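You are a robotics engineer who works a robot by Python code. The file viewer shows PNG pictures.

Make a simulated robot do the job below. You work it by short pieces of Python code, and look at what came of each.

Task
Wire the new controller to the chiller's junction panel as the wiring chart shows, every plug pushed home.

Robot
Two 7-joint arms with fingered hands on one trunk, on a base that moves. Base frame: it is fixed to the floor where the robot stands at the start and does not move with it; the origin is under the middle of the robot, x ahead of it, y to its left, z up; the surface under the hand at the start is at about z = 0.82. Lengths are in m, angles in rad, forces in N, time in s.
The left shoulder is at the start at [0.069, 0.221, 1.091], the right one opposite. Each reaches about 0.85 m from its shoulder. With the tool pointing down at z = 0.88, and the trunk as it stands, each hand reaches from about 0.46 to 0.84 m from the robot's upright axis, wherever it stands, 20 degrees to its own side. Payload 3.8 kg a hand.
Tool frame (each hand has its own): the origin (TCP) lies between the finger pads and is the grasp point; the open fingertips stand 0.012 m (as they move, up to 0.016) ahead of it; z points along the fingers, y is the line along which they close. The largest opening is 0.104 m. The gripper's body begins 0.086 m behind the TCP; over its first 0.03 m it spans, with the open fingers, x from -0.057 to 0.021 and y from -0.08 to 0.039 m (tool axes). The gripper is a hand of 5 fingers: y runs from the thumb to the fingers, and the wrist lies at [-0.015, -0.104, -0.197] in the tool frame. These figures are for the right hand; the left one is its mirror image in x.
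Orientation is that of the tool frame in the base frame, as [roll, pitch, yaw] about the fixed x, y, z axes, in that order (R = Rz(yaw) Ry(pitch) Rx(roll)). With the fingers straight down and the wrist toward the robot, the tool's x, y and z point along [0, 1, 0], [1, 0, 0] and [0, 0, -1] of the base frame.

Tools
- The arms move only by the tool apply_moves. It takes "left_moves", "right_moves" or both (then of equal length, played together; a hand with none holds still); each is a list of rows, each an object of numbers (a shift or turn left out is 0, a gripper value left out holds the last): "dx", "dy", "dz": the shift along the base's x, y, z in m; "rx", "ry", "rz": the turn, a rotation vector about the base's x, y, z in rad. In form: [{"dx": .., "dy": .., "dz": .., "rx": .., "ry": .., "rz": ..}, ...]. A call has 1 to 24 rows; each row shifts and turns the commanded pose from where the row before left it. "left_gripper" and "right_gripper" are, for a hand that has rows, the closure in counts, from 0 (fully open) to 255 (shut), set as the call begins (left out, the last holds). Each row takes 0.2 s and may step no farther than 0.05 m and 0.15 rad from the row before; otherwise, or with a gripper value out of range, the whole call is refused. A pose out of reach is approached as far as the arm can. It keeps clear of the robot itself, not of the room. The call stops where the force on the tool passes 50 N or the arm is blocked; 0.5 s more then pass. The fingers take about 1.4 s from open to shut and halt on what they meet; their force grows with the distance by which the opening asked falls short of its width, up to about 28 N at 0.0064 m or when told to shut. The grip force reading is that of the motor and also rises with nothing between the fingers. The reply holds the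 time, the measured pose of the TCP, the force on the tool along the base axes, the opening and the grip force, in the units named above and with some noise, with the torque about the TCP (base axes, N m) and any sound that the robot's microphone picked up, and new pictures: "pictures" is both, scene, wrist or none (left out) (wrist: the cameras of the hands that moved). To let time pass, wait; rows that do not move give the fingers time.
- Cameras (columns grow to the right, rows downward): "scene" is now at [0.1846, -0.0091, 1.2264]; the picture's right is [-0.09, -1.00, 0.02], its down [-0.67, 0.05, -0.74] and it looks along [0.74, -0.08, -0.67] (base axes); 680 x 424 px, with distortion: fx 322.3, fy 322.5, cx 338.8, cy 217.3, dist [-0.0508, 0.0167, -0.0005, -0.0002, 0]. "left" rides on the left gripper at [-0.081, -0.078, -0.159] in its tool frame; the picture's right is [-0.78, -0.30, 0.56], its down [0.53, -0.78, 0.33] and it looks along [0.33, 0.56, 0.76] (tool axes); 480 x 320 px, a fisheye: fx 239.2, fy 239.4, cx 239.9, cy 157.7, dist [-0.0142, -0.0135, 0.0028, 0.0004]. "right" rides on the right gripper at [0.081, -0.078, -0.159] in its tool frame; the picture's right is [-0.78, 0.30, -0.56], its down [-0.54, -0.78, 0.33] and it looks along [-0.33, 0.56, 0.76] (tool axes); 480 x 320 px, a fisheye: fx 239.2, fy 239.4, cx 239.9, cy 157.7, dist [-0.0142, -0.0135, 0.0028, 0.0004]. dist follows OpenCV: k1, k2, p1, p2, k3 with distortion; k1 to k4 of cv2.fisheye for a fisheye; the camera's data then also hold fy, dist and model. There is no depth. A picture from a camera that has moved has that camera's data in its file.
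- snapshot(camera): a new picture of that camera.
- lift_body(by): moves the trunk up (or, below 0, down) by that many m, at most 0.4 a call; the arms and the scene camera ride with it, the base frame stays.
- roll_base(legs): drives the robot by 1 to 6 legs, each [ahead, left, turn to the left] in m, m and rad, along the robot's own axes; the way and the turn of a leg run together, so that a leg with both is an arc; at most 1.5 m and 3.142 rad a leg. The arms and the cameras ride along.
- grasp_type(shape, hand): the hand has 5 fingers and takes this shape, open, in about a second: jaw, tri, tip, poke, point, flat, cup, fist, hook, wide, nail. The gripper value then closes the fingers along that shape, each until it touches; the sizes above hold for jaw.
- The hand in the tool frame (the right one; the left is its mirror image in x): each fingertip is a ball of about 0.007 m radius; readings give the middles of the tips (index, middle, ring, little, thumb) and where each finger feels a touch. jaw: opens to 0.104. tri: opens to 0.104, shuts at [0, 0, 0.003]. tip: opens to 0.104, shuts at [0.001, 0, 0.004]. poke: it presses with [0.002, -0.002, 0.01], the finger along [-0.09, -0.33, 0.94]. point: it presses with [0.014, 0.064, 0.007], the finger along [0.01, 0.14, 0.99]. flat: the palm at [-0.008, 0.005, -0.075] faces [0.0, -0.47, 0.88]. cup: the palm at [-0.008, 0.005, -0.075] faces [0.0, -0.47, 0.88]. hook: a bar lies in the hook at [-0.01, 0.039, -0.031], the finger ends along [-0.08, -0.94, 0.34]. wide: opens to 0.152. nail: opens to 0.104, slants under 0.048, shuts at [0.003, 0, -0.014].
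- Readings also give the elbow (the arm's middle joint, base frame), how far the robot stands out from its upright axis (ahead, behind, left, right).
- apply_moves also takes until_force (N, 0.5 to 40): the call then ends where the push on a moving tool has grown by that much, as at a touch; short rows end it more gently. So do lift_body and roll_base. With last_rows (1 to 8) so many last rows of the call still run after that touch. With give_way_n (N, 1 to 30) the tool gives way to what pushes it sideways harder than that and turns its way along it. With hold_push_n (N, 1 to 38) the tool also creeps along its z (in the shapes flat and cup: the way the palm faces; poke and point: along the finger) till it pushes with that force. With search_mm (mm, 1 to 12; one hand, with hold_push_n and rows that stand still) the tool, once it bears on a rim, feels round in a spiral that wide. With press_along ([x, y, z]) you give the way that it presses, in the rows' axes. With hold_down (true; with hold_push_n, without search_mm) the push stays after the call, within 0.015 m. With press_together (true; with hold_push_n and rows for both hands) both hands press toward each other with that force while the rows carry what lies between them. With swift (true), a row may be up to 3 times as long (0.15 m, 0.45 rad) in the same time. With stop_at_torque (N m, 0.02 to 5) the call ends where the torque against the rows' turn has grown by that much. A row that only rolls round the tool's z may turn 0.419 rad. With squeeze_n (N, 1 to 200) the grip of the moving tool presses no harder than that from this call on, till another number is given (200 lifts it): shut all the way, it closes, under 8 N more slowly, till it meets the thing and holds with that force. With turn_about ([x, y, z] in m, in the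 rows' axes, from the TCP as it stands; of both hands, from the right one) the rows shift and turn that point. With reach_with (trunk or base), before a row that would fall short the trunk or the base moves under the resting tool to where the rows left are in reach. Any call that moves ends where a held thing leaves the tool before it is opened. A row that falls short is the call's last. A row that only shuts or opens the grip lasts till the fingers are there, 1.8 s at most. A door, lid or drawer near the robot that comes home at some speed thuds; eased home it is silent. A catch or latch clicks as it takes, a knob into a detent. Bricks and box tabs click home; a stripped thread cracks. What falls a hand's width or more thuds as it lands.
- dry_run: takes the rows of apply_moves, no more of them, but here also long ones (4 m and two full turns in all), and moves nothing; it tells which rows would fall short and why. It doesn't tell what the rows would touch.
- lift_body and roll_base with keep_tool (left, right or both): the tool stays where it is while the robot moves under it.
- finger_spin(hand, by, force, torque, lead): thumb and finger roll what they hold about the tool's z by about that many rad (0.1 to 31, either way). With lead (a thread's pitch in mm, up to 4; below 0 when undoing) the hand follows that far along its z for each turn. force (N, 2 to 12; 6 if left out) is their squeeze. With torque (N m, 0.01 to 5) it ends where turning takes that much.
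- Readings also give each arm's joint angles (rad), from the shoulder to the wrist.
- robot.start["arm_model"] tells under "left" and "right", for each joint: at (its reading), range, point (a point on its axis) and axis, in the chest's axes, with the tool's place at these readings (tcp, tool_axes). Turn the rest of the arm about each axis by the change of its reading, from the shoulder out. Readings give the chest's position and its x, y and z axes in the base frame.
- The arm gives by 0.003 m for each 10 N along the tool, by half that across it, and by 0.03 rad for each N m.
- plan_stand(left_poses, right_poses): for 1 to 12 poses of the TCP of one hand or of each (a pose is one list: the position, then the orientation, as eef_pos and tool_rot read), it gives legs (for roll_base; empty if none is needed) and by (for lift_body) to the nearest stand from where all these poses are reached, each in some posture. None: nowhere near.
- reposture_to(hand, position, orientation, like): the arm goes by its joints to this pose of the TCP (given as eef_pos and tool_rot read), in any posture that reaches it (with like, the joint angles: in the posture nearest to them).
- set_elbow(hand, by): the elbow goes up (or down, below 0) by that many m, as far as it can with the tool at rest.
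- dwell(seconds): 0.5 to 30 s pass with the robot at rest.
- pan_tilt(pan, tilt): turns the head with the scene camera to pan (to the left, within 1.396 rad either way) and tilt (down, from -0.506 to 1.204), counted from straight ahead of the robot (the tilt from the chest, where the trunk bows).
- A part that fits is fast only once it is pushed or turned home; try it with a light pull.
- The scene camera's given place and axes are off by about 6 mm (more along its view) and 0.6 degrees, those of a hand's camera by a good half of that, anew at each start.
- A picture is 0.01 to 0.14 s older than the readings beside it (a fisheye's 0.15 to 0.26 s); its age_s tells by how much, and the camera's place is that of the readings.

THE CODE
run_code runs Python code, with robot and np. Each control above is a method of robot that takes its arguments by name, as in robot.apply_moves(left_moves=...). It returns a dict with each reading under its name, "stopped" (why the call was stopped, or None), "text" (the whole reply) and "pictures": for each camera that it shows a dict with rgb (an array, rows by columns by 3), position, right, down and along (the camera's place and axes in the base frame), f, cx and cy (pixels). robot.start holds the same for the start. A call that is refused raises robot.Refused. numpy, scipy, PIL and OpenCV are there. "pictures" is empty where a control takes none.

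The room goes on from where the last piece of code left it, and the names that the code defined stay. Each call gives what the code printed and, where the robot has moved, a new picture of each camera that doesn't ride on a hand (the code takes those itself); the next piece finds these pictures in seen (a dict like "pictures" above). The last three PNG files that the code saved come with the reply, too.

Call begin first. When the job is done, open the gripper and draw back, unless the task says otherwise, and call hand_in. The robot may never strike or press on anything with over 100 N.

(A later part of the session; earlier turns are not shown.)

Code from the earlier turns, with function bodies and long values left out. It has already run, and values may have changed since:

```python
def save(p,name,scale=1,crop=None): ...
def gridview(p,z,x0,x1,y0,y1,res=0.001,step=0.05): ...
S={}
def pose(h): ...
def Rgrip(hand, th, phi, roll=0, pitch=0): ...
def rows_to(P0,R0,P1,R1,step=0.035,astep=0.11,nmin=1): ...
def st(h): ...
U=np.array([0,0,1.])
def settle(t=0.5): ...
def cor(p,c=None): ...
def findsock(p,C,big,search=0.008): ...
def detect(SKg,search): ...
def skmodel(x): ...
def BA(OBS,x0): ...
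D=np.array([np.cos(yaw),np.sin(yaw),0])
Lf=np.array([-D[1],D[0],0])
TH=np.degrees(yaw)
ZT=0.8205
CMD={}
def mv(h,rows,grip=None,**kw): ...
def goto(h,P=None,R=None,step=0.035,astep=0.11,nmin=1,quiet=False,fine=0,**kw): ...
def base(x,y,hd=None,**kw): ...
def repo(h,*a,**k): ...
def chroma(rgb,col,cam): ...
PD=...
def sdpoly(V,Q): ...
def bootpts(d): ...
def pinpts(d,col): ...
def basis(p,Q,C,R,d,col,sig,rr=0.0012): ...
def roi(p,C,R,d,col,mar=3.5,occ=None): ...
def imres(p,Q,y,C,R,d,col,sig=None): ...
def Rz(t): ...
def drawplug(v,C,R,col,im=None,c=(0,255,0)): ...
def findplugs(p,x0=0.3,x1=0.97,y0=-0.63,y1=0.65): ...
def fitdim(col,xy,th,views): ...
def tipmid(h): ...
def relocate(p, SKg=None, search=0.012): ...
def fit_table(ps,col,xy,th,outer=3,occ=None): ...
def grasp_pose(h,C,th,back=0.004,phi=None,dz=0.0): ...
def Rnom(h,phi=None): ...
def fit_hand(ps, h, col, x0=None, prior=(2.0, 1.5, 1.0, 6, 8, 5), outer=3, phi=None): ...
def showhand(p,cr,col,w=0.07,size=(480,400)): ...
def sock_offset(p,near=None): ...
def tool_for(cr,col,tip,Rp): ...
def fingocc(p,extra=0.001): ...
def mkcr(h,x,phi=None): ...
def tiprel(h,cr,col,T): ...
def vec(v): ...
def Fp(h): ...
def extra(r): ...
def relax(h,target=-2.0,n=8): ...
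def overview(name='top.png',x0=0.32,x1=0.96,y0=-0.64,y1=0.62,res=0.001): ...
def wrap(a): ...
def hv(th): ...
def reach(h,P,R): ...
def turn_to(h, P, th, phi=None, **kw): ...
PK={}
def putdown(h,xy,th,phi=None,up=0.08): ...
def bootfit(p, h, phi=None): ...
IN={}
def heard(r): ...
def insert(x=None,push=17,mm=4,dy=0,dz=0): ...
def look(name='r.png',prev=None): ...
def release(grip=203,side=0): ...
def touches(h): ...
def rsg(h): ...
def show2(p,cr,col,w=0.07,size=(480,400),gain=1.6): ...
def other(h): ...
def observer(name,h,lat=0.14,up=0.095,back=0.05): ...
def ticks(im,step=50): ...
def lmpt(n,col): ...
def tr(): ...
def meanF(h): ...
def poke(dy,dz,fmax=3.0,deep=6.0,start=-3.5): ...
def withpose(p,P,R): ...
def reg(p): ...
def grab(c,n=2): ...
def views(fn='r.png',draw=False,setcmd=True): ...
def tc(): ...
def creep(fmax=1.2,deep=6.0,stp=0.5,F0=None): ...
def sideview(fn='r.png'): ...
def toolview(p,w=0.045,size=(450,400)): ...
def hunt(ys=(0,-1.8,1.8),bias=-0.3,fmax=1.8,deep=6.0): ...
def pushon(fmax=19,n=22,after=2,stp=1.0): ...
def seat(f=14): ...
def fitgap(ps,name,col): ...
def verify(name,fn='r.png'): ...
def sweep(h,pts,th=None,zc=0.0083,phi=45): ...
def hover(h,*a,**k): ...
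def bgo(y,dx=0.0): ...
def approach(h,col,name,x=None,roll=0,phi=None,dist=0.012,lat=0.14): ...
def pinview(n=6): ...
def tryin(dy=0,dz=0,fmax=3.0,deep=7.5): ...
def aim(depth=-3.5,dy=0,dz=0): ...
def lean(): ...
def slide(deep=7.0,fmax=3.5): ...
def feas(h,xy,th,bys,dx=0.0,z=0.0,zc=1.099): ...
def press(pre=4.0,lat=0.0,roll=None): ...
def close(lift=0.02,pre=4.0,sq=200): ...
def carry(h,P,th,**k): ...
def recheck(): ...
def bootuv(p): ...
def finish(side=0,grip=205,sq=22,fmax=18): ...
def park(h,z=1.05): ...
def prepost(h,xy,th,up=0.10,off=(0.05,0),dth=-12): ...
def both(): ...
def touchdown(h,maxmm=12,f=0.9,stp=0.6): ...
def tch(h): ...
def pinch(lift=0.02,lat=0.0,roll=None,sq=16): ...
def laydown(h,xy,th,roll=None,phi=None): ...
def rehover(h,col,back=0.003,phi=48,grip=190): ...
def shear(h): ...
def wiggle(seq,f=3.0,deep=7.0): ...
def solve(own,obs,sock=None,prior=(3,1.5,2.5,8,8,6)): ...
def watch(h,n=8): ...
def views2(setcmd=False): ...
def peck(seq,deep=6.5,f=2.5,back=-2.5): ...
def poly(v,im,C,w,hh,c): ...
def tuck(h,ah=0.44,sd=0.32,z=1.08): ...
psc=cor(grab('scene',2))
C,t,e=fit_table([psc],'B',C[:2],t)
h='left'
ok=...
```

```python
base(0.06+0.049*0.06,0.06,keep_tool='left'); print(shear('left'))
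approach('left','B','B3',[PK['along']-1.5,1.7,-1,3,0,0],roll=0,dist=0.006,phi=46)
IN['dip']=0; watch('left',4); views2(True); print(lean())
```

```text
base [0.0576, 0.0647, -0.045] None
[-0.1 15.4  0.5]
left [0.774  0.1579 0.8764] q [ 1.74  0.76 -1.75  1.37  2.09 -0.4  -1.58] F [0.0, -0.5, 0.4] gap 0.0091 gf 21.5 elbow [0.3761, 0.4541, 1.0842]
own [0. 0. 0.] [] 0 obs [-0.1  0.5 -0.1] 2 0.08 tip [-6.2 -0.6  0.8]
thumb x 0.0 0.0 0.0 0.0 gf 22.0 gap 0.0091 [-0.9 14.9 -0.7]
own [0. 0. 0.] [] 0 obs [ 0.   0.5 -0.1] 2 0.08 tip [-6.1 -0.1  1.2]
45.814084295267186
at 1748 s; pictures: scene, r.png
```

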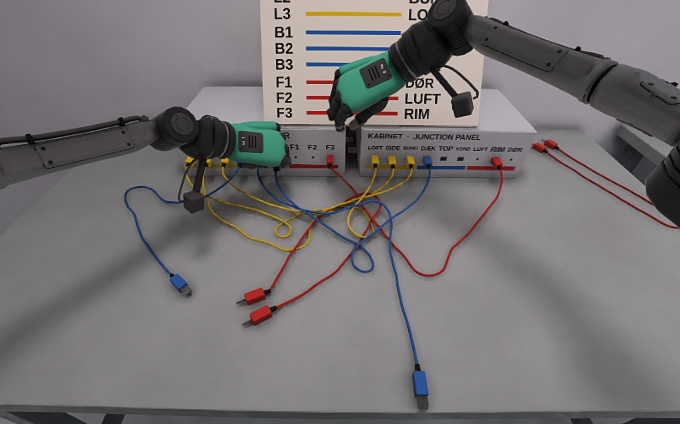

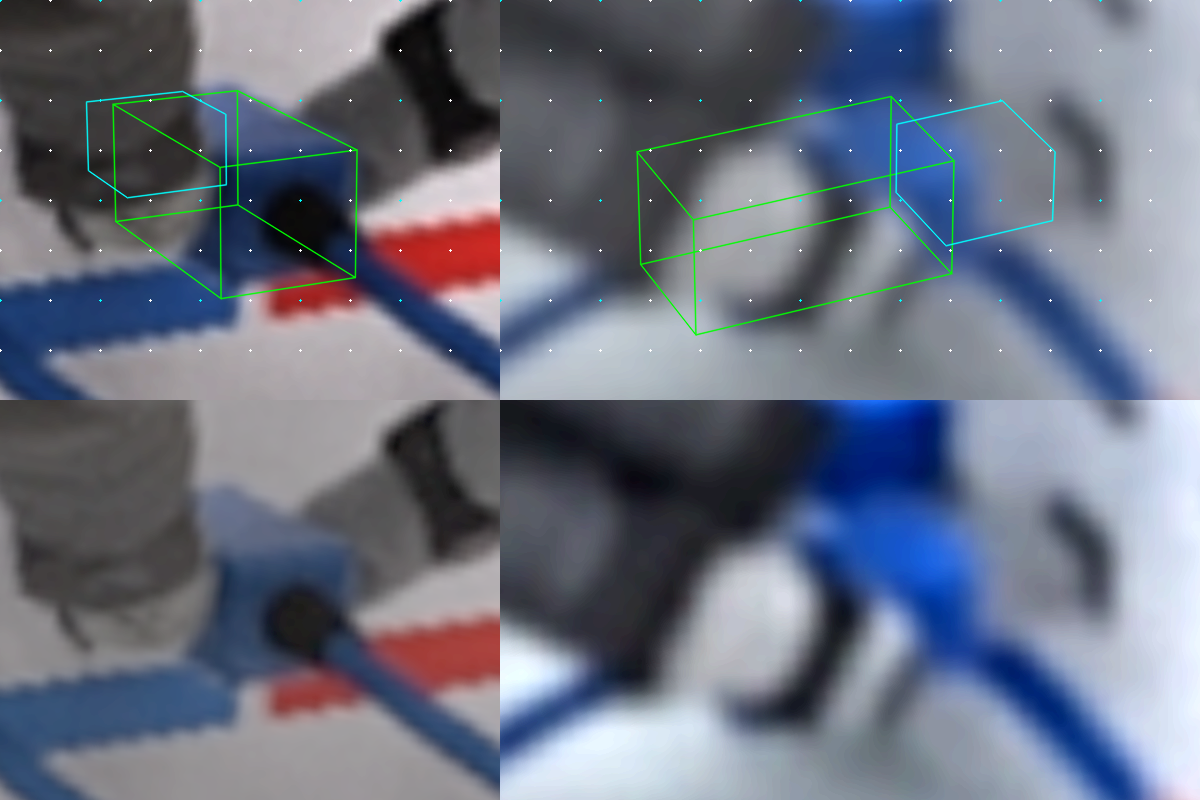

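```python
solve({'blt':(226,160),'brt':(350,143),'bld':(226,283),'brd':(348,266,9),'frt':(232,85),'base':(287,212,8)},{'flt':(922,92,9),'frt':(978,160,8),'frd':(972,268),'brd':(725,322,10),'hrt':(1078,155,10),'hrd':(1075,215,10)})
aim(-3,-0.5,0); ok=slide(6.5,2.5); both()
```

```text
x [-0.9  0.8 -0.8  3.3  0.3  0.8  0.4 -0.   0. ] max res 0.9 tip [-3.8 -0.6  1.3]
slide -1.0:0.2 1.0:2.7 F [-2.7  0.8  0.6] 22.0
own [0. 0. 0.] [] 0 obs [-0.2  0.5 -0. ] 2 0.05 tip [ 1.  -0.5  0. ]
at 1752 s; pictures: scene, r.png
```

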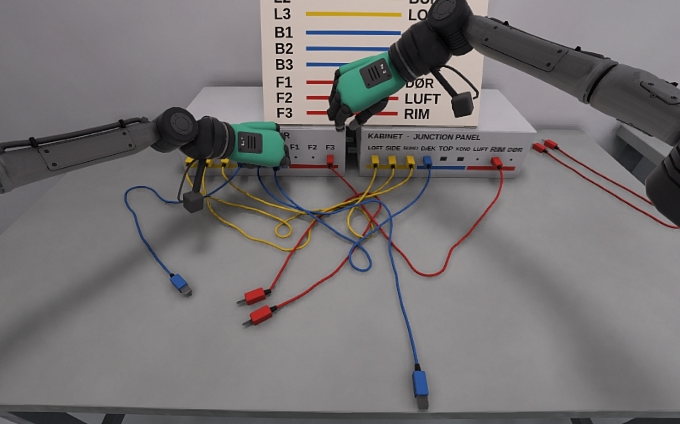

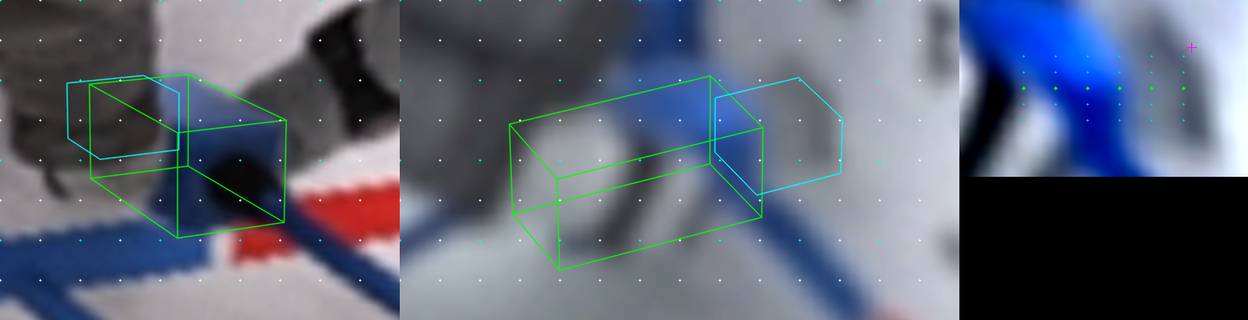

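```python
def peck(seq,deep=6.5,f=2.5,back=-2.5,good=3.6):
    res=[]
    for dy,dz in seq:
        t=tc(); aim(back,t[1],t[2]); aim(back,dy,dz); print((dy,dz),end=' ')
        if slide(deep,f) or tc()[0]>good: return True
    return False
ok=peck([(-1.4,-0.6),(-0.4,-1.1),(-1.8,0.4),(0.5,-0.4)]); both()
```

```text
(-1.4, -0.6) slide -0.5:0.5 0.8:1.8 2.0:2.6 F [-2.6  1.4  0.4] 21.6
(-0.4, -1.1) slide -0.5:-0.2 0.8:0.8 2.0:2.8 F [-2.8  0.5  0.2] 21.7
(-1.8, 0.4) slide -0.5:1.0 0.8:3.3 F [-3.3 -0.6  0. ] 22.3
(0.5, -0.4) slide -0.5:0.4 1.5:2.2 2.7:3.0 F [-3.  -0.5 -0.4] 22.6
own [0. 0. 0.] [] 0 obs [-0.2  0.6  0.1] 2 0.06 tip [ 2.7  0.5 -0.4]
at 1771 s; pictures: scene, r.png
```

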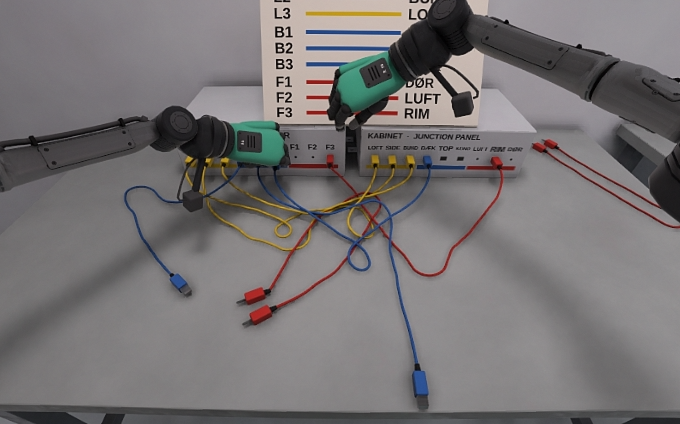

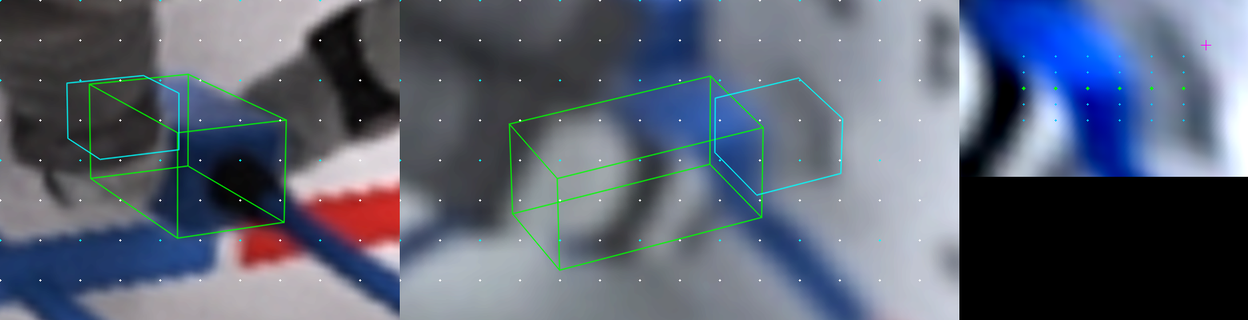

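```python
ok=wiggle([(-0.4,-0.3,0),(-0.4,-0.3,3),(-0.4,-0.3,-3),(-0.4,-0.9,0),(0.3,-0.6,0),(-0.4,0.3,0)],f=3.6,deep=6.5); print(ok); both()
```

```text
[-0.4, -0.3, 0.0] d5.2 F[-4.5  0.2 -0.1]
[-0.4, -0.3, 3.0] d5.1 F[-4.1 -0.9  1. ]
[-0.4, -0.3, -3.0] d6.7 F[-4.5  0.7  1.2]
True
own [0. 0. 0.] [] 0 obs [0.1 0.5 0.1] 2 0.06 tip [ 6.7  0.1 -0.7]
at 1780 s; pictures: scene, r.png
```

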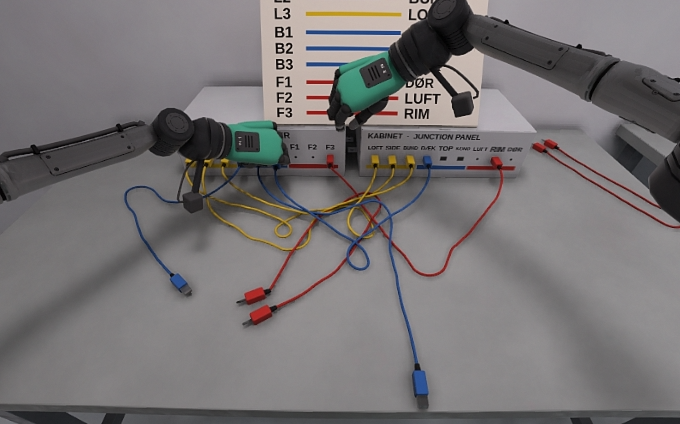

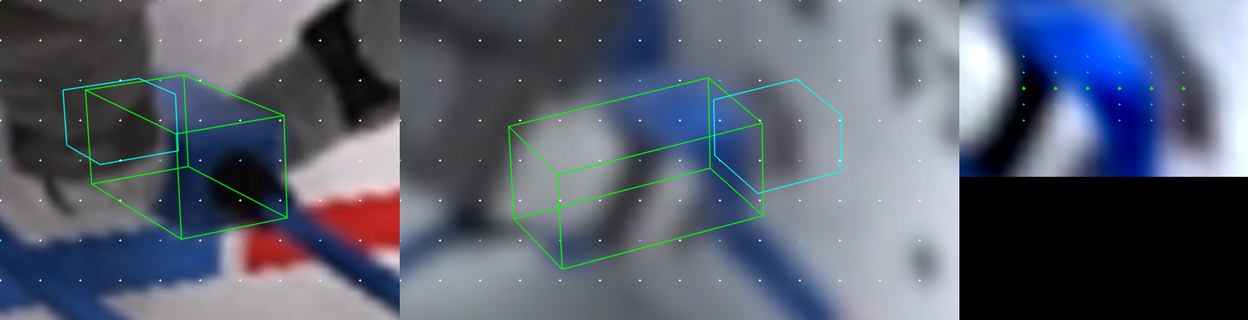

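```python
wiggle([(0,0,2.5)],f=0.1,deep=20); sn=finish(side=-1,sq=22,fmax=19); print(sn)
```

```text
[0.0, 0.0, 2.5] d6.7 F[-4.8  0.3  1. ]
push 8:4 9:7 10:8 11:8 12:10 13:10 14:11 15:12 16:9['heard: snap'] 17:9 18:11 cmd [17.7  0.5  1. ] meas [12.4 -0.4  0.1] [-11.3   2.6   1.1] 0.0097 22.3
released [0.  0.  0.3] [0.2 0.1 0.5]
gap fit B3 [ 0.7  1.8  0.6 -0.3]
True
at 1799 s; pictures: scene, r.png
```

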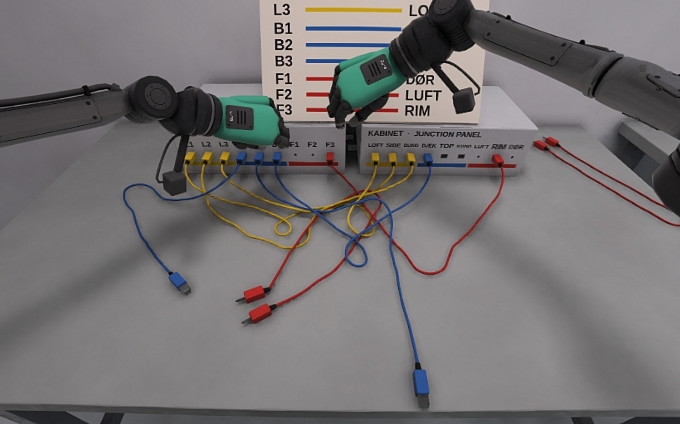

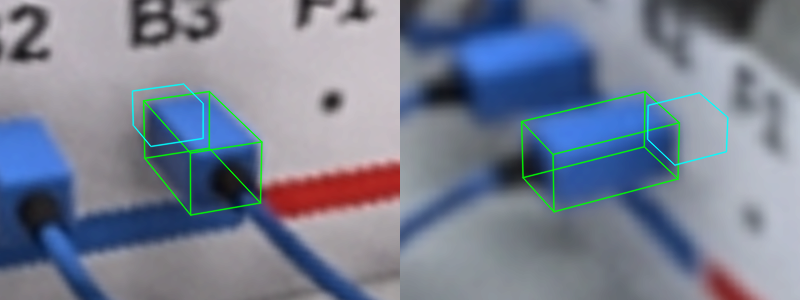

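```python
park('left'); tuck('right'); bgo(-0.22,dx=-0.15); psc=cor(grab('scene',2))
print([(c,round(x,3),round(y,3)) for c,x,y,n in findplugs(psc,x1=0.77)])
C,t,e=fit_table([psc],'B',(0.371,-0.047),172); print(C,t,e)
ims=hover('left','B',C[:2],t,rev=True,phi=20,back=0.0,grip=190,scene=psc); save(np.hstack(ims),'r.png'); print(PK['dis'],PK['dth'])
P,R=grasp_pose('left',[0.475,-0.24,0],80,0,20); print(reach('left',P+U*0.02,R)[:100])
```

```text
base [-0.099, -0.2189, -0.044] None
[('Y', np.float64(0.75), np.float64(-0.038)), ('Y', np.float64(0.732), np.float64(-0.009)), ('R', np.float64(0.502), np.float64(0.169)), ('R', np.float64(0.472), np.float64(0.157)), ('B', np.float64(0.534), np.float64(0.295)), ('B', np.float64(0.372), np.float64(-0.046))]
[ 0.3694 -0.0469  0.827 ] 176.0805958881942 0.03278117132798576
scene [ 0.3694 -0.0469] 176.1 0.033 wrist [ 0.3693 -0.0474] 176.3 0.076
left [ 0.3703 -0.049   0.8584] q [ 1.86  1.38 -1.78  2.14  1.87 -0.8  -1.1 ] F [-0.1, -0.7, 0.4] gap 0.0249 gf 0.1 elbow [0.0804, 0.275, 1.0916]
0.0004777448150165167 0.17406442726584714
every row is in reach
left fingertips at the last pose, as now bent (base frame): [[0.495, -0.246, 0
at 1813 s; pictures: scene, r.png
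```

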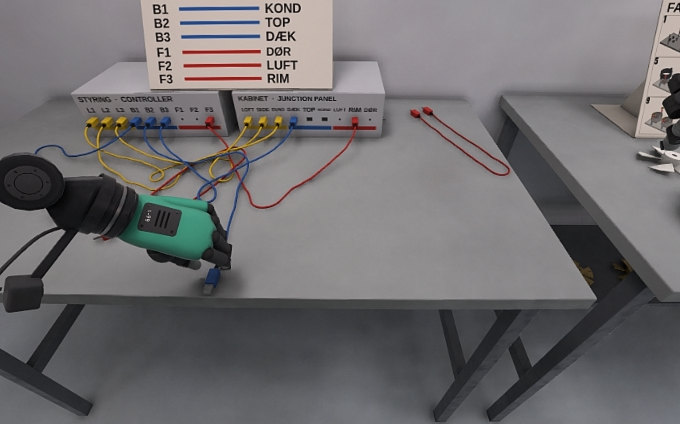

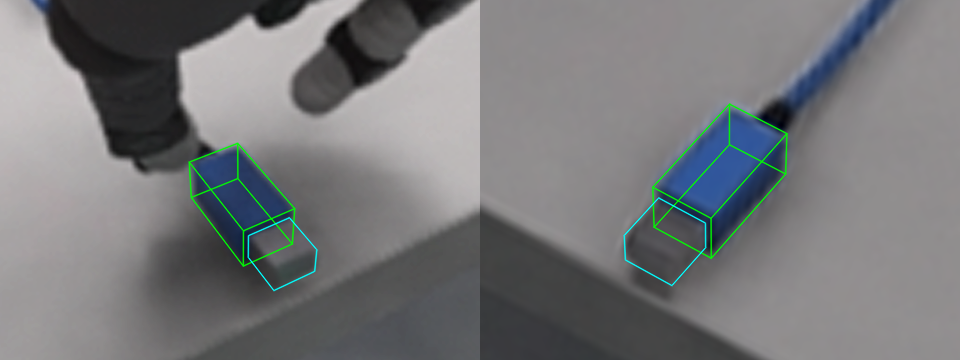

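```python
h='left'; ok=pinch(sq=18,lift=0.015); print(ok)
if ok:
    for xy,th in (((0.395,-0.12),30),((0.435,-0.19),60),((0.475,-0.235),90)):
        P,_=grasp_pose(h,[*xy,0],th,0,20); R=Rgrip(h,th,20,4*rsg(h)); r=goto(h,P+U*0.018,R,step=0.012,astep=0.08,until_force=4); print(Fp(h),shear(h),r['stopped'])
        if r['stopped']: break
```

```text
touch 3.1 along -3.0 F [-0.4  0.2  0. ] shear [ 0.9 14.5  0.8] [ 0.  14.1  1.4] gap 0.0091 18.2
True
[-0.8 -0.8 -0.2] [-0.  15.1  1.3] None
[ 0.5 -0.3  0. ] [ 0.3 15.6  1.9] None
[-0.1 -0.2 -0.1] [ 3.1 14.7  1.4] None
at 1840 s; pictures: scene, r2.png
```

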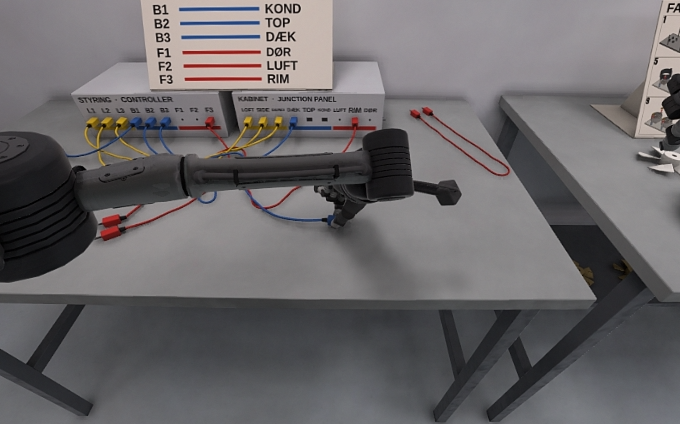

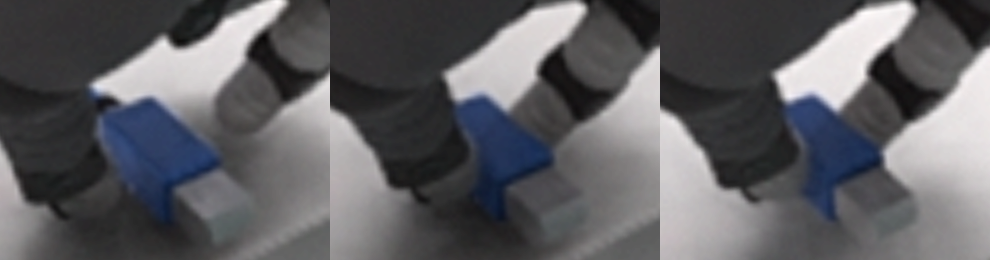

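```python
goto(h,P+U*0.007,R,step=0.004,quiet=True); print(touchdown(h,10,f=1.2,stp=1.0)); mv(h,[vec(U*0.0005),{},{}],grip=185); settle(); goto(h,CMD[h][0]+U*0.05,step=0.01,quiet=True); settle()
goto(h,CMD[h][0]+U*0.06+[0.02,0.08,0]); park('left'); bgo(-0.08,dx=-0.03); psc=cor(grab('scene',2))
o=[x for x in findplugs(psc,x1=0.77) if x[0]=='B' and x[2]<0]; print(o)
C,t,e=fit_table([psc],'B',o[0][1:3],-105); print(C,t,e); feas('right',C[:2].round(3),round(t),(-0.08,),dx=-0.03)
```

```text
True
goto left stopped: None err [-0.0038 -0.0024  0.0015] 0.011 F [0.3, 0.6, 0.3]
base [0.0232, -0.0803, -0.046] None
[('B', np.float64(0.4755084388185654), np.float64(-0.2397805907172995), 474)]
[ 0.4739 -0.2383  0.827 ] -98.07919458226249 0.03993235487420224
right [ 0.474 -0.238] -98 base y -0.08 dx -0.03 1 [ 1.97  0.29 -2.1   2.01  0.95 -1.93  1.58] [ 0.37 -0.38  1.13]
at 1857 s; pictures: scene
```

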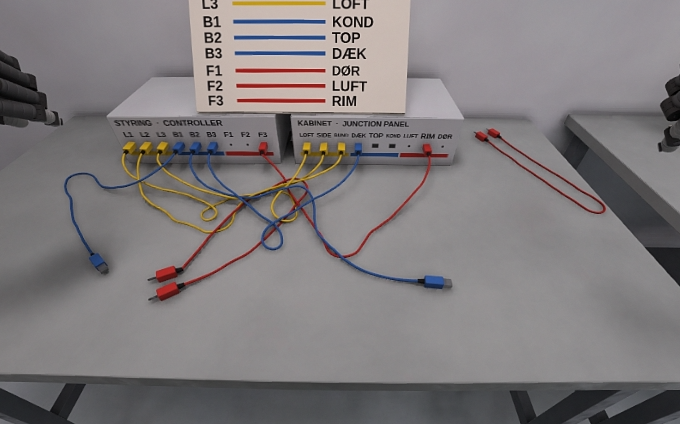

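```python
bgo(-0.08,dx=-0.07); h='right'
ok=prepost('right',C[:2],t,off=(0.03,0))
if ok:
    ims=hover('right','B',C[:2],t,scene=psc,back=0.0025,phi=46,grip=190); save(np.hstack(ims),'r.png'); print(PK['dis'],PK['dth'])
    if PK['dis']<0.005 and abs(PK['dth'])<6: ok=pinch(sq=22); print(ok)
```

```text
base [-0.0112, -0.0754, -0.049] None
right [ 0.5051 -0.231   0.9308] q [ 1.96  0.48 -1.78  1.94  0.82 -1.88  0.99] F [0.2, -0.8, 0.5] gap 0.0063 gf 0.0 elbow [0.3086, -0.4243, 1.1338]
every row is in reach
scene [ 0.4739 -0.2383] -98.1 0.04 wrist [ 0.4711 -0.2363] -96.6 0.067
right [ 0.4761 -0.2311  0.8556] q [ 2.04  0.28 -2.09  1.86  1.03 -1.82  1.38] F [0.4, 0.7, -0.2] gap 0.0223 gf 0.2 elbow [0.3231, -0.3747, 1.1534]
0.0034822900364142105 1.4681149469319053
touch 1.3 along -2.1 F [-0.2 -0.4  0.4] shear [  0.6 -15.4   0.6] [ -0.5 -15.    1.2] gap 0.0085 21.8
True
at 1882 s; pictures: scene, r.png, r2.png
```

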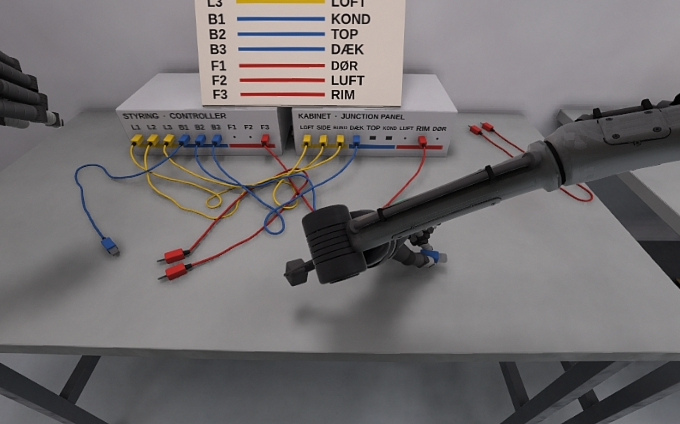

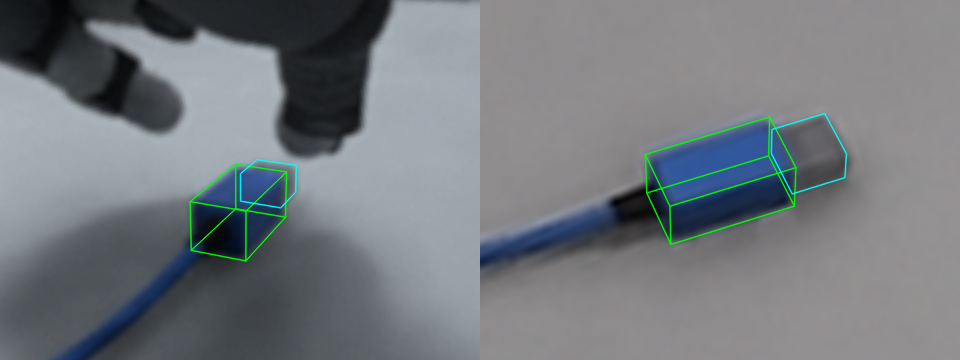

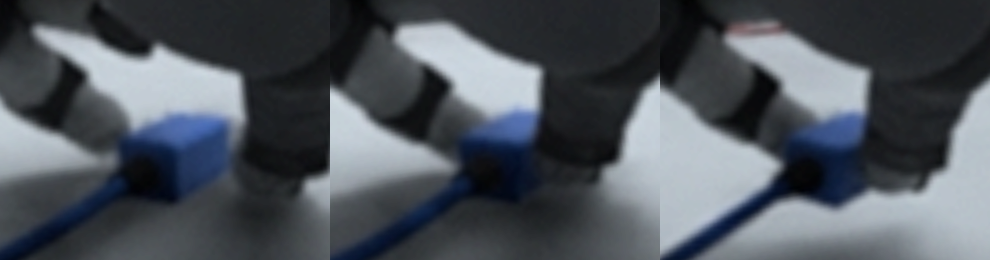

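```python
h='right'; CMD.clear()
ok=carry(h,[0.53,-0.235,0.90],-80,phi=46) and carry(h,[0.60,-0.22,0.93],-40,phi=46) and carry(h,[0.65,-0.20,0.93],-8,phi=46)
if ok:
    base(0.06-0.049*0.06,-0.06,keep_tool='right'); print(shear(h))
    approach('right','B','TOP',[PK['along']-0.5,-2.0,-1,-5,0,0],roll=0,dist=0.007,phi=46)
    IN['dip']=0; watch('right',3); views2(True); print(lean())
```

```text
carry [ 0.5306 -0.234   0.8996] [-0.3  0.7 -0.1] 0.0084 None
carry [ 0.6004 -0.2204  0.9297] [0.5 0.2 0.3] 0.0084 None
carry [ 0.6491 -0.1995  0.9293] [ 0.6  0.7 -0.1] 0.0085 None
base [0.0518, -0.0647, -0.048] None
[ -1.2 -15.    0.3]
right [ 0.7559 -0.1804  0.8758] q [ 1.79  0.7  -1.8   1.41  1.99 -0.33 -1.4 ] F [0.9, 0.1, -0.5] gap 0.0084 gf 22.5 elbow [0.3481, -0.4637, 1.0849]
own [-0.7  0.   0.5] ['KOND', 'LUFT'] 0.05 obs [0. 0. 0.] 0 0 tip [-7.6  0.3  0.6]
thumb x 0.3 0.3 0.3 gf 22.4 gap 0.0084 [  0.6 -14.8   0.6]
own [-0.7 -0.   0.5] ['KOND', 'LUFT'] 0.05 obs [0. 0. 0.] 0 0 tip [-7.6  0.3  0.7]
46.281037698181
at 1907 s; pictures: scene, r.png
```

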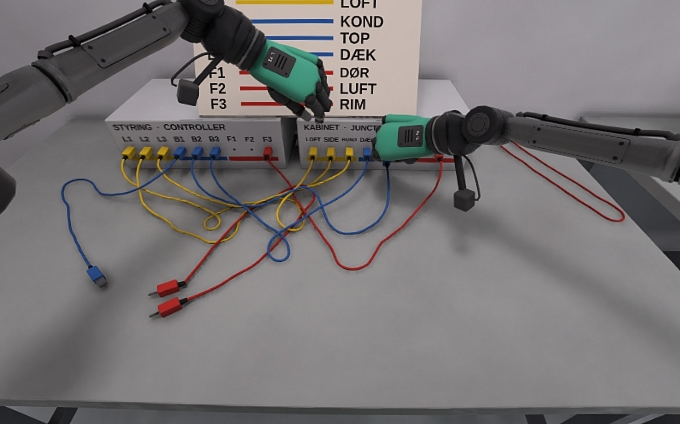

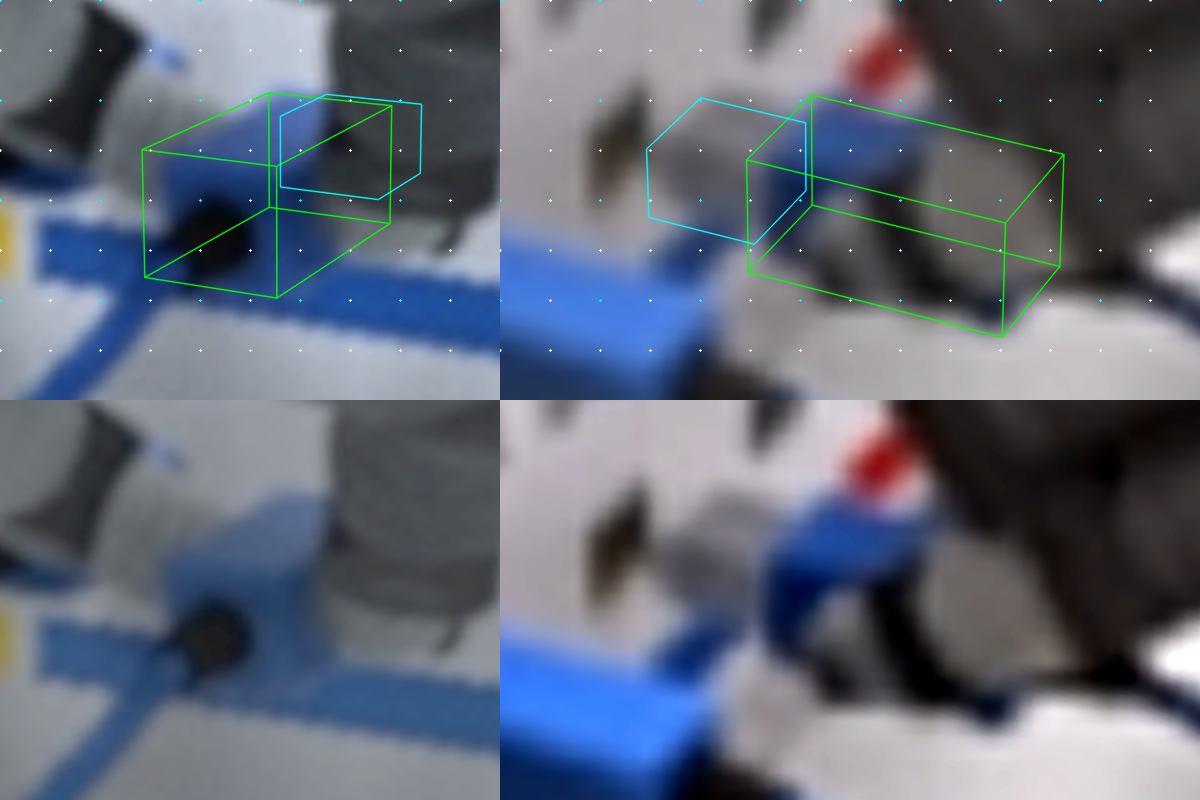

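```python
solve({'blt':(162,165),'brt':(288,176),'brd':(288,305,8),'flt':(285,92),'base':(224,232,8)},{'flt':(765,152),'fld':(768,257),'frt':(828,90,8),'hlt':(660,145,8),'hrt':(715,88,8),'hld':(663,208,9),'bld':(1005,328,8)},sock=(617,145))
aim(-3,0,0); ok=slide(6.5,2.5); both()
```

```text
socket shift px [-6.  0.]
x [-2.4 -3.6 -1.2 -5.1 -1.7 -0.2 -0.3 -0.  -0.1] max res 1.0 tip [-7.5 -1.5  1.1]
slide -1.0:-0.0 1.0:4.4 F [-4.4 -0.5  0.9] 22.4
own [ 0.1 -0.4  0.2] ['KOND', 'LUFT'] 0.01 obs [0. 0. 0.] 0 0 tip [1. 0. 0.]
at 1912 s; pictures: scene, r.png
```

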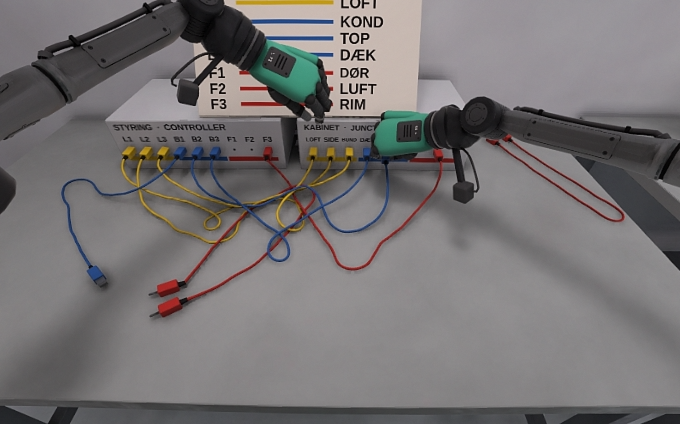

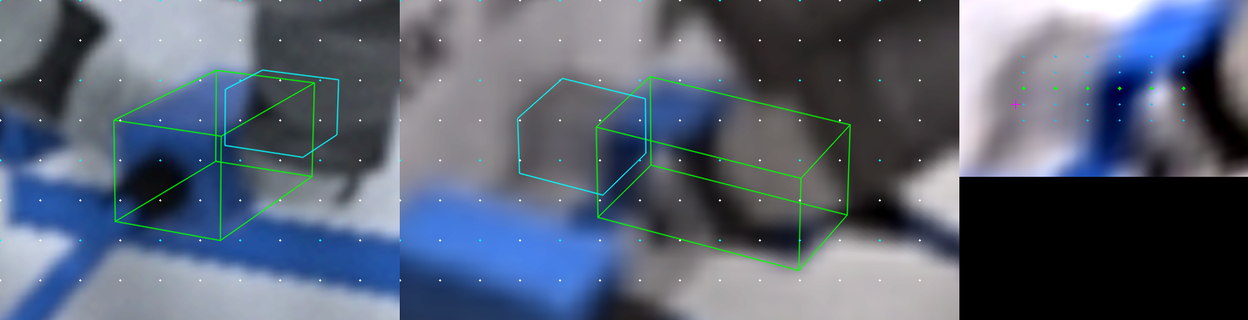

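```python
ok=peck([(-1.0,-0.3),(0,-1.0),(-1.0,0.7),(0.9,-0.3),(-1.2,-1.3)],back=-2.7,good=3.2); both()
```

```text
(-1.0, -0.3) slide -0.7:-0.4 1.3:-0.2 2.6:0.7 3.8:3.4 F [-3.4 -0.1  0.2] 22.0
own [0.1 1.  0.2] ['LUFT'] 0.01 obs [0. 0. 0.] 0 0 tip [ 3.8 -1.  -0.3]
at 1919 s; pictures: scene, r.png
```

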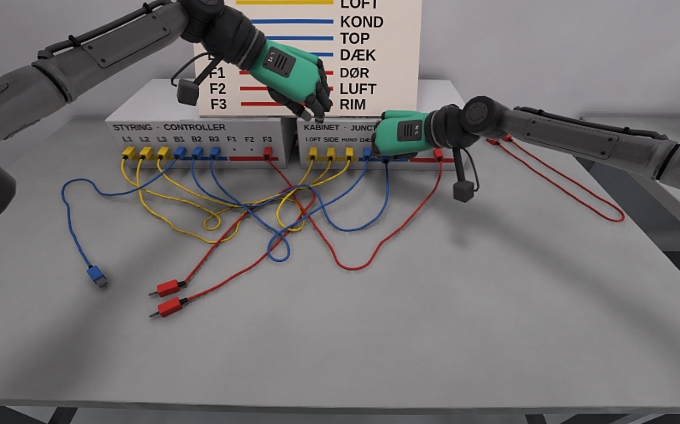

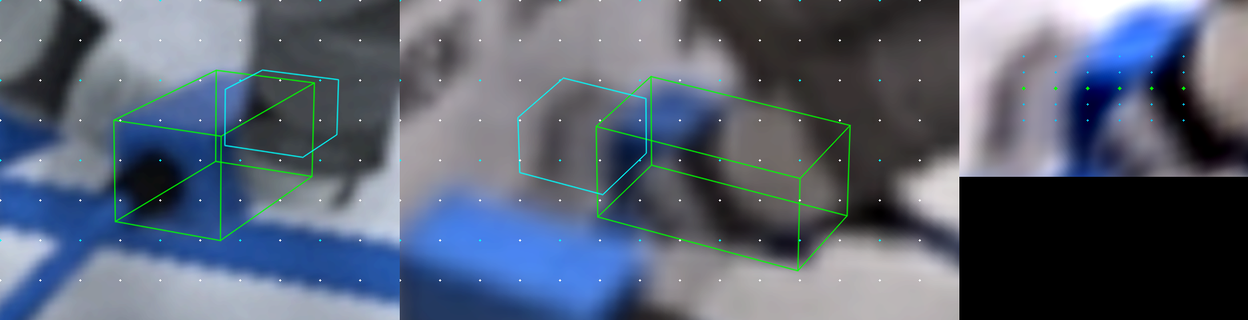

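```python
ok=wiggle([(0,0,0),(0,0,2),(0,0,-2),(0,0,0)],f=5.5,deep=6.0); print(ok)
if ok: sn=finish(side=-1,sq=22,fmax=19); print(sn)
else: both()
```

```text
[0.0, 0.0, 0.0] d6.2 F[-3.1 -0.8 -0.3]
True
push 7:4 8:6 9:5 10:7 11:7 12:10 13:9 14:11 15:12 16:9['heard: snap'] 17:11 18:12 cmd [18.2 -1.8 -0.6] meas [13.3 -1.5 -0.1] [-11.9   0.   -0.5] 0.0085 21.6
released [ 0.6  1.6 -0.2] [-0.1  0.6  0.1]
gap fit TOP [-0.1 -2.5  0.8  1.9]
True
at 1940 s; pictures: scene, r.png
```

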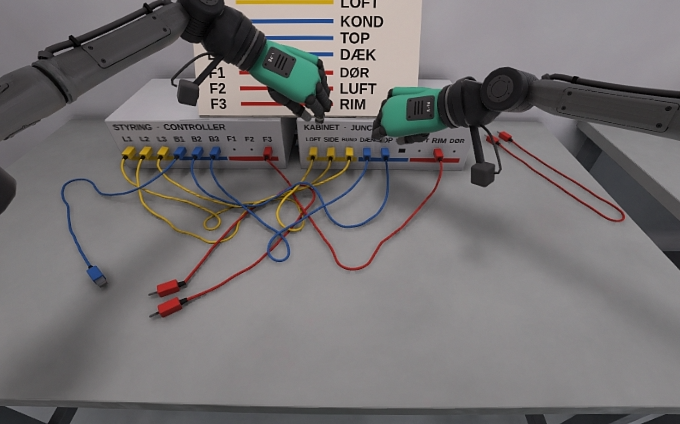

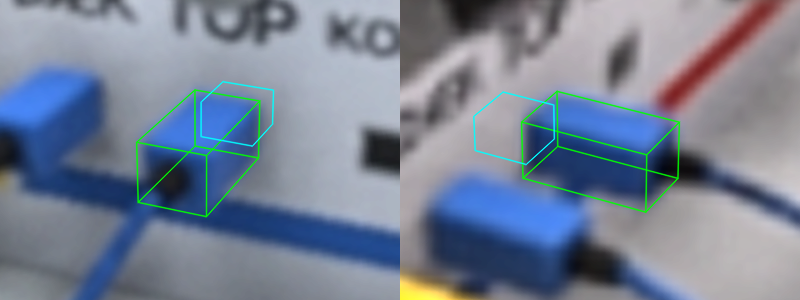

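```python
park('right'); park('left'); bgo(0.03,dx=0.0); psc=cor(grab('scene',4))
save(gridview(psc,ZT+0.004,0.42,0.86,-0.30,0.36,0.0005),'top.png')
o=findplugs(psc,x1=0.7); print([(c,round(x,3),round(y,3),n) for c,x,y,n in o]); print(PD['R'])
print(fit_table([psc],'R',(0.502,0.17),110)); print(fit_table([psc],'R',(0.471,0.157),122))
```

```text
base [0.0615, 0.0303, -0.04] None
[('R', np.float64(0.502), np.float64(0.169), 524), ('R', np.float64(0.471), np.float64(0.156), 503), ('B', np.float64(0.532), np.float64(0.292), 396)]
{'L': 0.0277, 'W': 0.0145, 'H': 0.0125, 'pl': 0.014, 'pw': 0.0035, 'ph': 0.0035}
(array([0.5025, 0.1689, 0.8267]), np.float64(112.69567398436178), np.float64(0.04893812352358267))
(array([0.4708, 0.1561, 0.8267]), np.float64(120.63278709431127), np.float64(0.04250631244025657))
at 1948 s; pictures: scene, top.png
```

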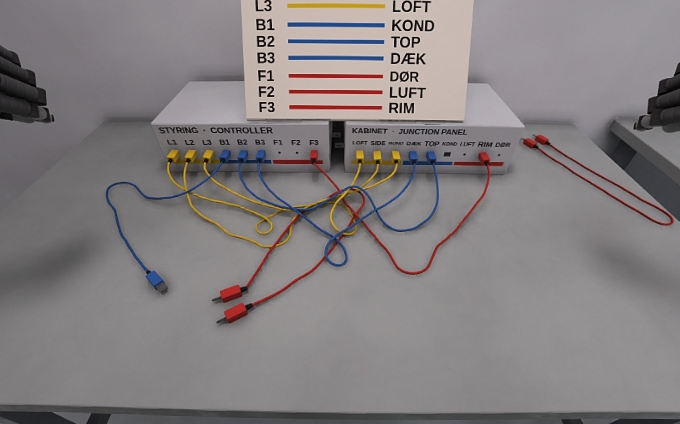

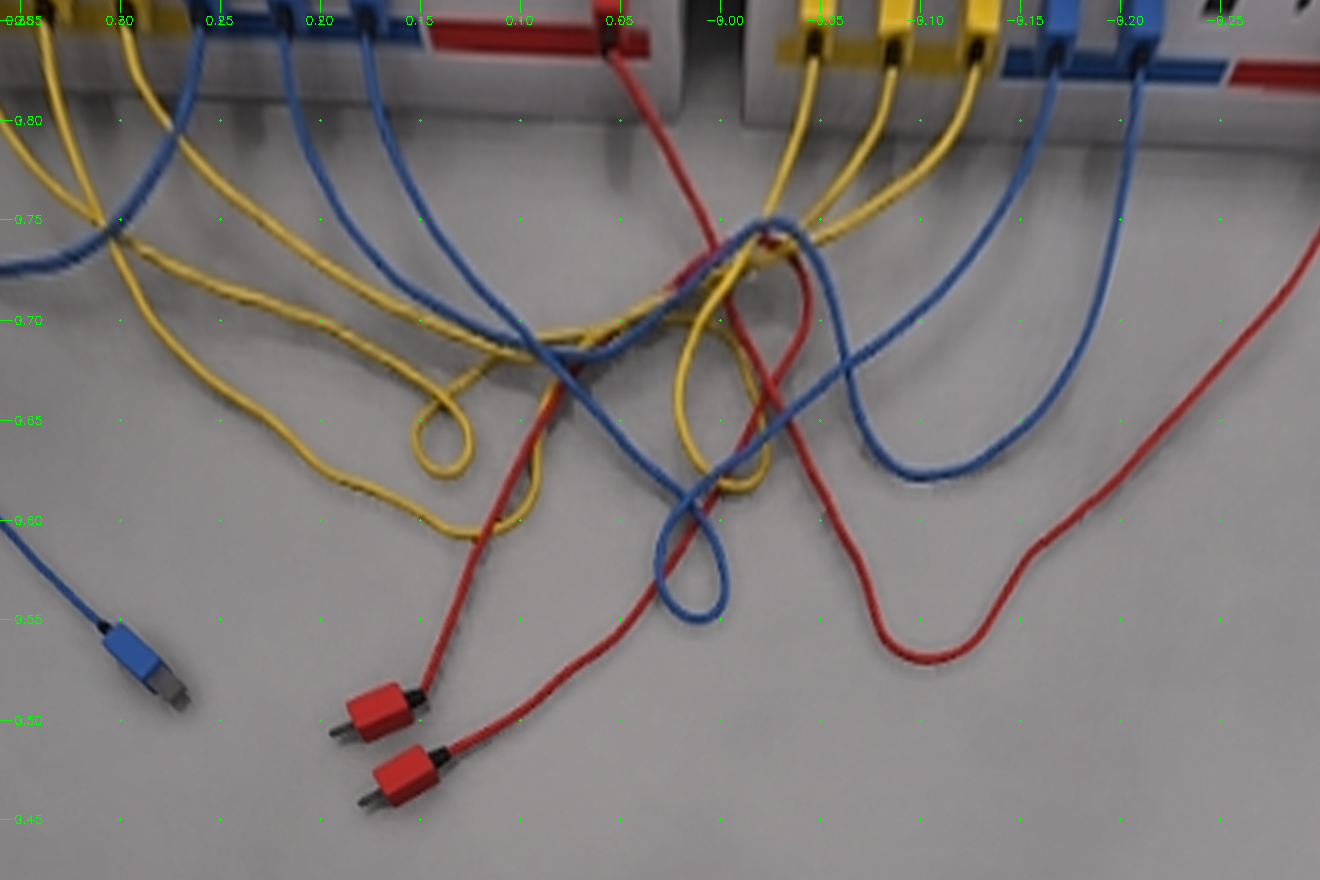

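```python
bgo(0.20,dx=-0.08); psc=cor(grab('scene',2)); h='right'
ims=hover('right','R',(0.4708,0.1561),120.6,rev=True,phi=15,back=0.0,grip=197,scene=psc); save(np.hstack(ims),'r.png'); print(PK['dis'],PK['dth'],S['right_finger_gap'])
for th in (50,65,80):
    P0,R0=pose(h); Pm,Rm=grasp_pose(h,[0.43,0.05,0],0,0,15); P,R=grasp_pose(h,[0.455,-0.07,0],th,0,15)
    rows=rows_to(P0,R0,Pm+U*0.02,Rm,0.05,0.15,1)+rows_to(Pm+U*0.02,Rm,P+U*0.02,R,0.05,0.15,1)
    print(th,robot.dry_run(right_moves=[{k:float(v) for k,v in x.items()} for x in rows[:24]])['text'][:300])
```

```text
base [-0.0039, 0.2037, -0.044] None
scene [0.4706 0.1559] 120.9 0.036 wrist [0.4677 0.1572] 121.5 0.051
right [0.4721 0.1568 0.8556] q [ 1.83  0.65 -1.74  2.14  0.84 -1.25  0.99] F [-0.2, -0.2, 0.5] gap 0.0261 gf 0.1 elbow [0.296, -0.1845, 1.0987]
0.0031708647995947795 0.6442100805375048 0.0261
50 every row is in reach
right fingertips at the last pose, as now bent (base frame): [[0.439, -0.058, 0.847], [0.454, -0.076, 0.899], [0.465, -0.068, 0.911], [0.472, -0.061, 0.92], [0.469, -0.083, 0.848]]
65 every row is in reach
right fingertips at the last pose, as now bent (base frame): [[0.436, -0.062, 0.847], [0.455, -0.076, 0.899], [0.463, -0.065, 0.911], [0.468, -0.056, 0.92], [0.471, -0.079, 0.848]]
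80 every row is in reach
right fingertips at the last pose, as now bent (base frame): [[0.434, -0.067, 0.847], [0.456, -0.075, 0.899], [0.461, -0.063, 0.911], [0.464, -0.053, 0.92], [0.472, -0.074, 0.848]]
at 1956 s; pictures: scene, r.png
```

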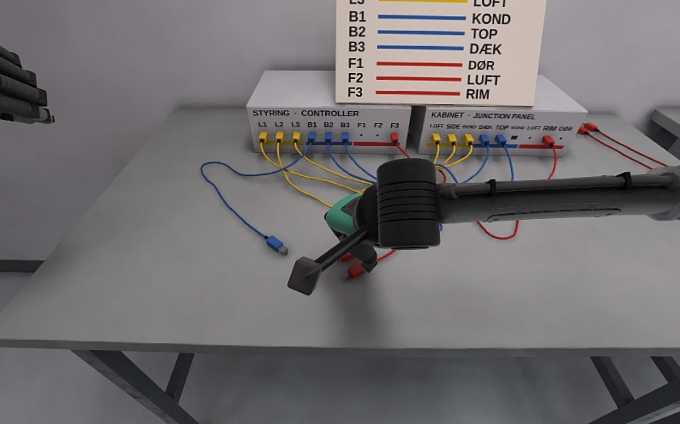

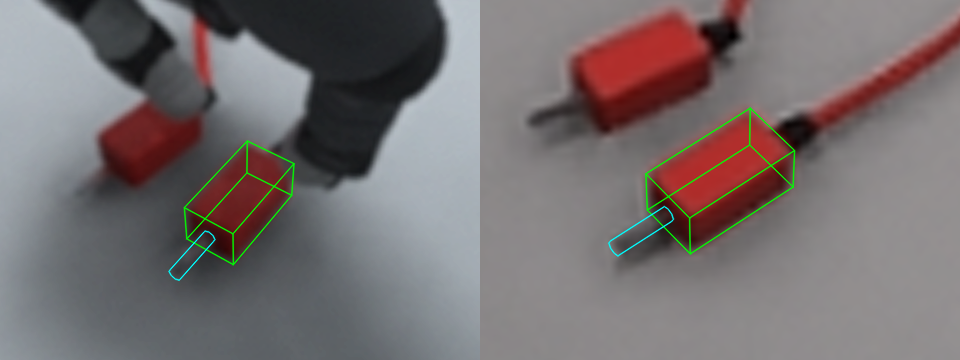

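```python
mv(h,[{}],grip=207); settle(); print(S['right_finger_gap'],S['right_fingertips'][0],S['right_fingertips'][4])
ok=pinch(sq=14,lift=0.015,lat=-0.001); print(ok)
```

```text
0.0185 [-0.0005, 0.016, 0.0043] [-0.0004, -0.017, 0.0023]
touch 2.5 along -4.0 F [0.1 0.6 0.4] shear [  1.  -15.2  -0. ] [ -0.8 -15.4  -0.9] gap 0.0127 14.7
True
at 1971 s; pictures: scene, r2.png
```

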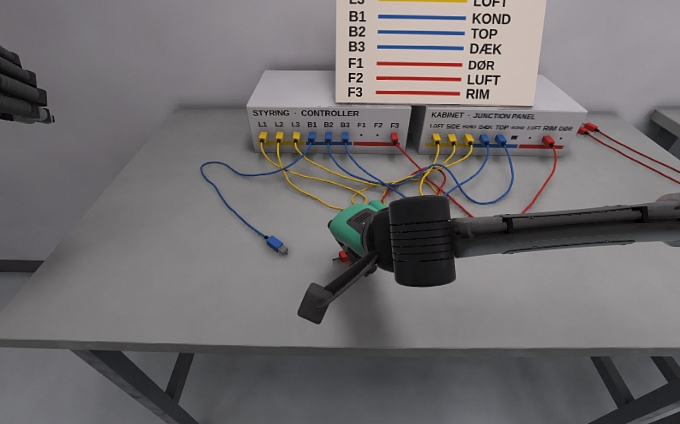

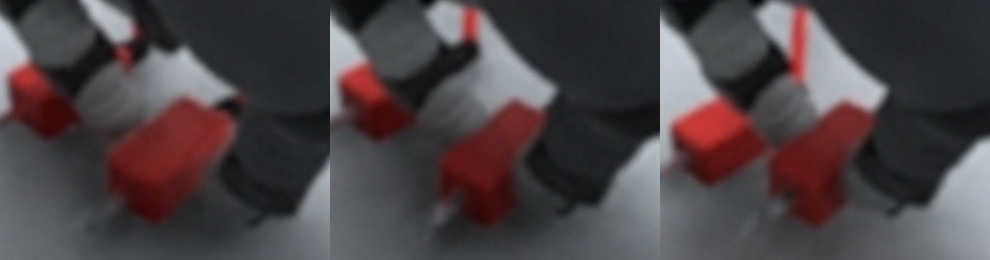

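```python
for xy,th in (((0.43,0.10),-25),((0.415,0.03),10),((0.43,-0.04),45),((0.455,-0.085),80)):
    P,_=grasp_pose(h,[*xy,0],th,0,15); R=Rgrip(h,th,15,6*rsg(h)); r=goto(h,P+U*0.018,R,step=0.012,astep=0.08,until_force=4); print(Fp(h),shear(h),r['stopped'])
    if r['stopped']: break
if not r['stopped']:
    goto(h,P+U*0.007,R,step=0.004,quiet=True); print(touchdown(h,10,f=1.2,stp=1.0)); mv(h,[vec(U*0.0005),{},{}],grip=185); settle(); goto(h,CMD[h][0]+U*0.05,step=0.01,quiet=True); settle()
    goto(h,CMD[h][0]+U*0.06+[0.02,-0.03,0]); park('right'); bgo(0.03,dx=-0.03); psc=cor(grab('scene',2))
    print([(c,round(x,3),round(y,3),n) for c,x,y,n in findplugs(psc,x1=0.68)])
```

```text
[-0.2 -0.  -0.7] [  0.  -14.3   0.2] None
[0.7 0.2 0.8] [  0.7 -15.6  -0.4] None
[ 0.3 -0.8  0. ] [  0.4 -15.9   0. ] None
[ 0.6  0.4 -1.1] [  0.8 -14.9   0. ] None
True
base [0.0275, 0.028, -0.049] None
[('R', np.float64(0.502), np.float64(0.169), 538), ('R', np.float64(0.452), np.float64(-0.088), 463), ('B', np.float64(0.532), np.float64(0.292), 409)]
at 2005 s; pictures: scene
```

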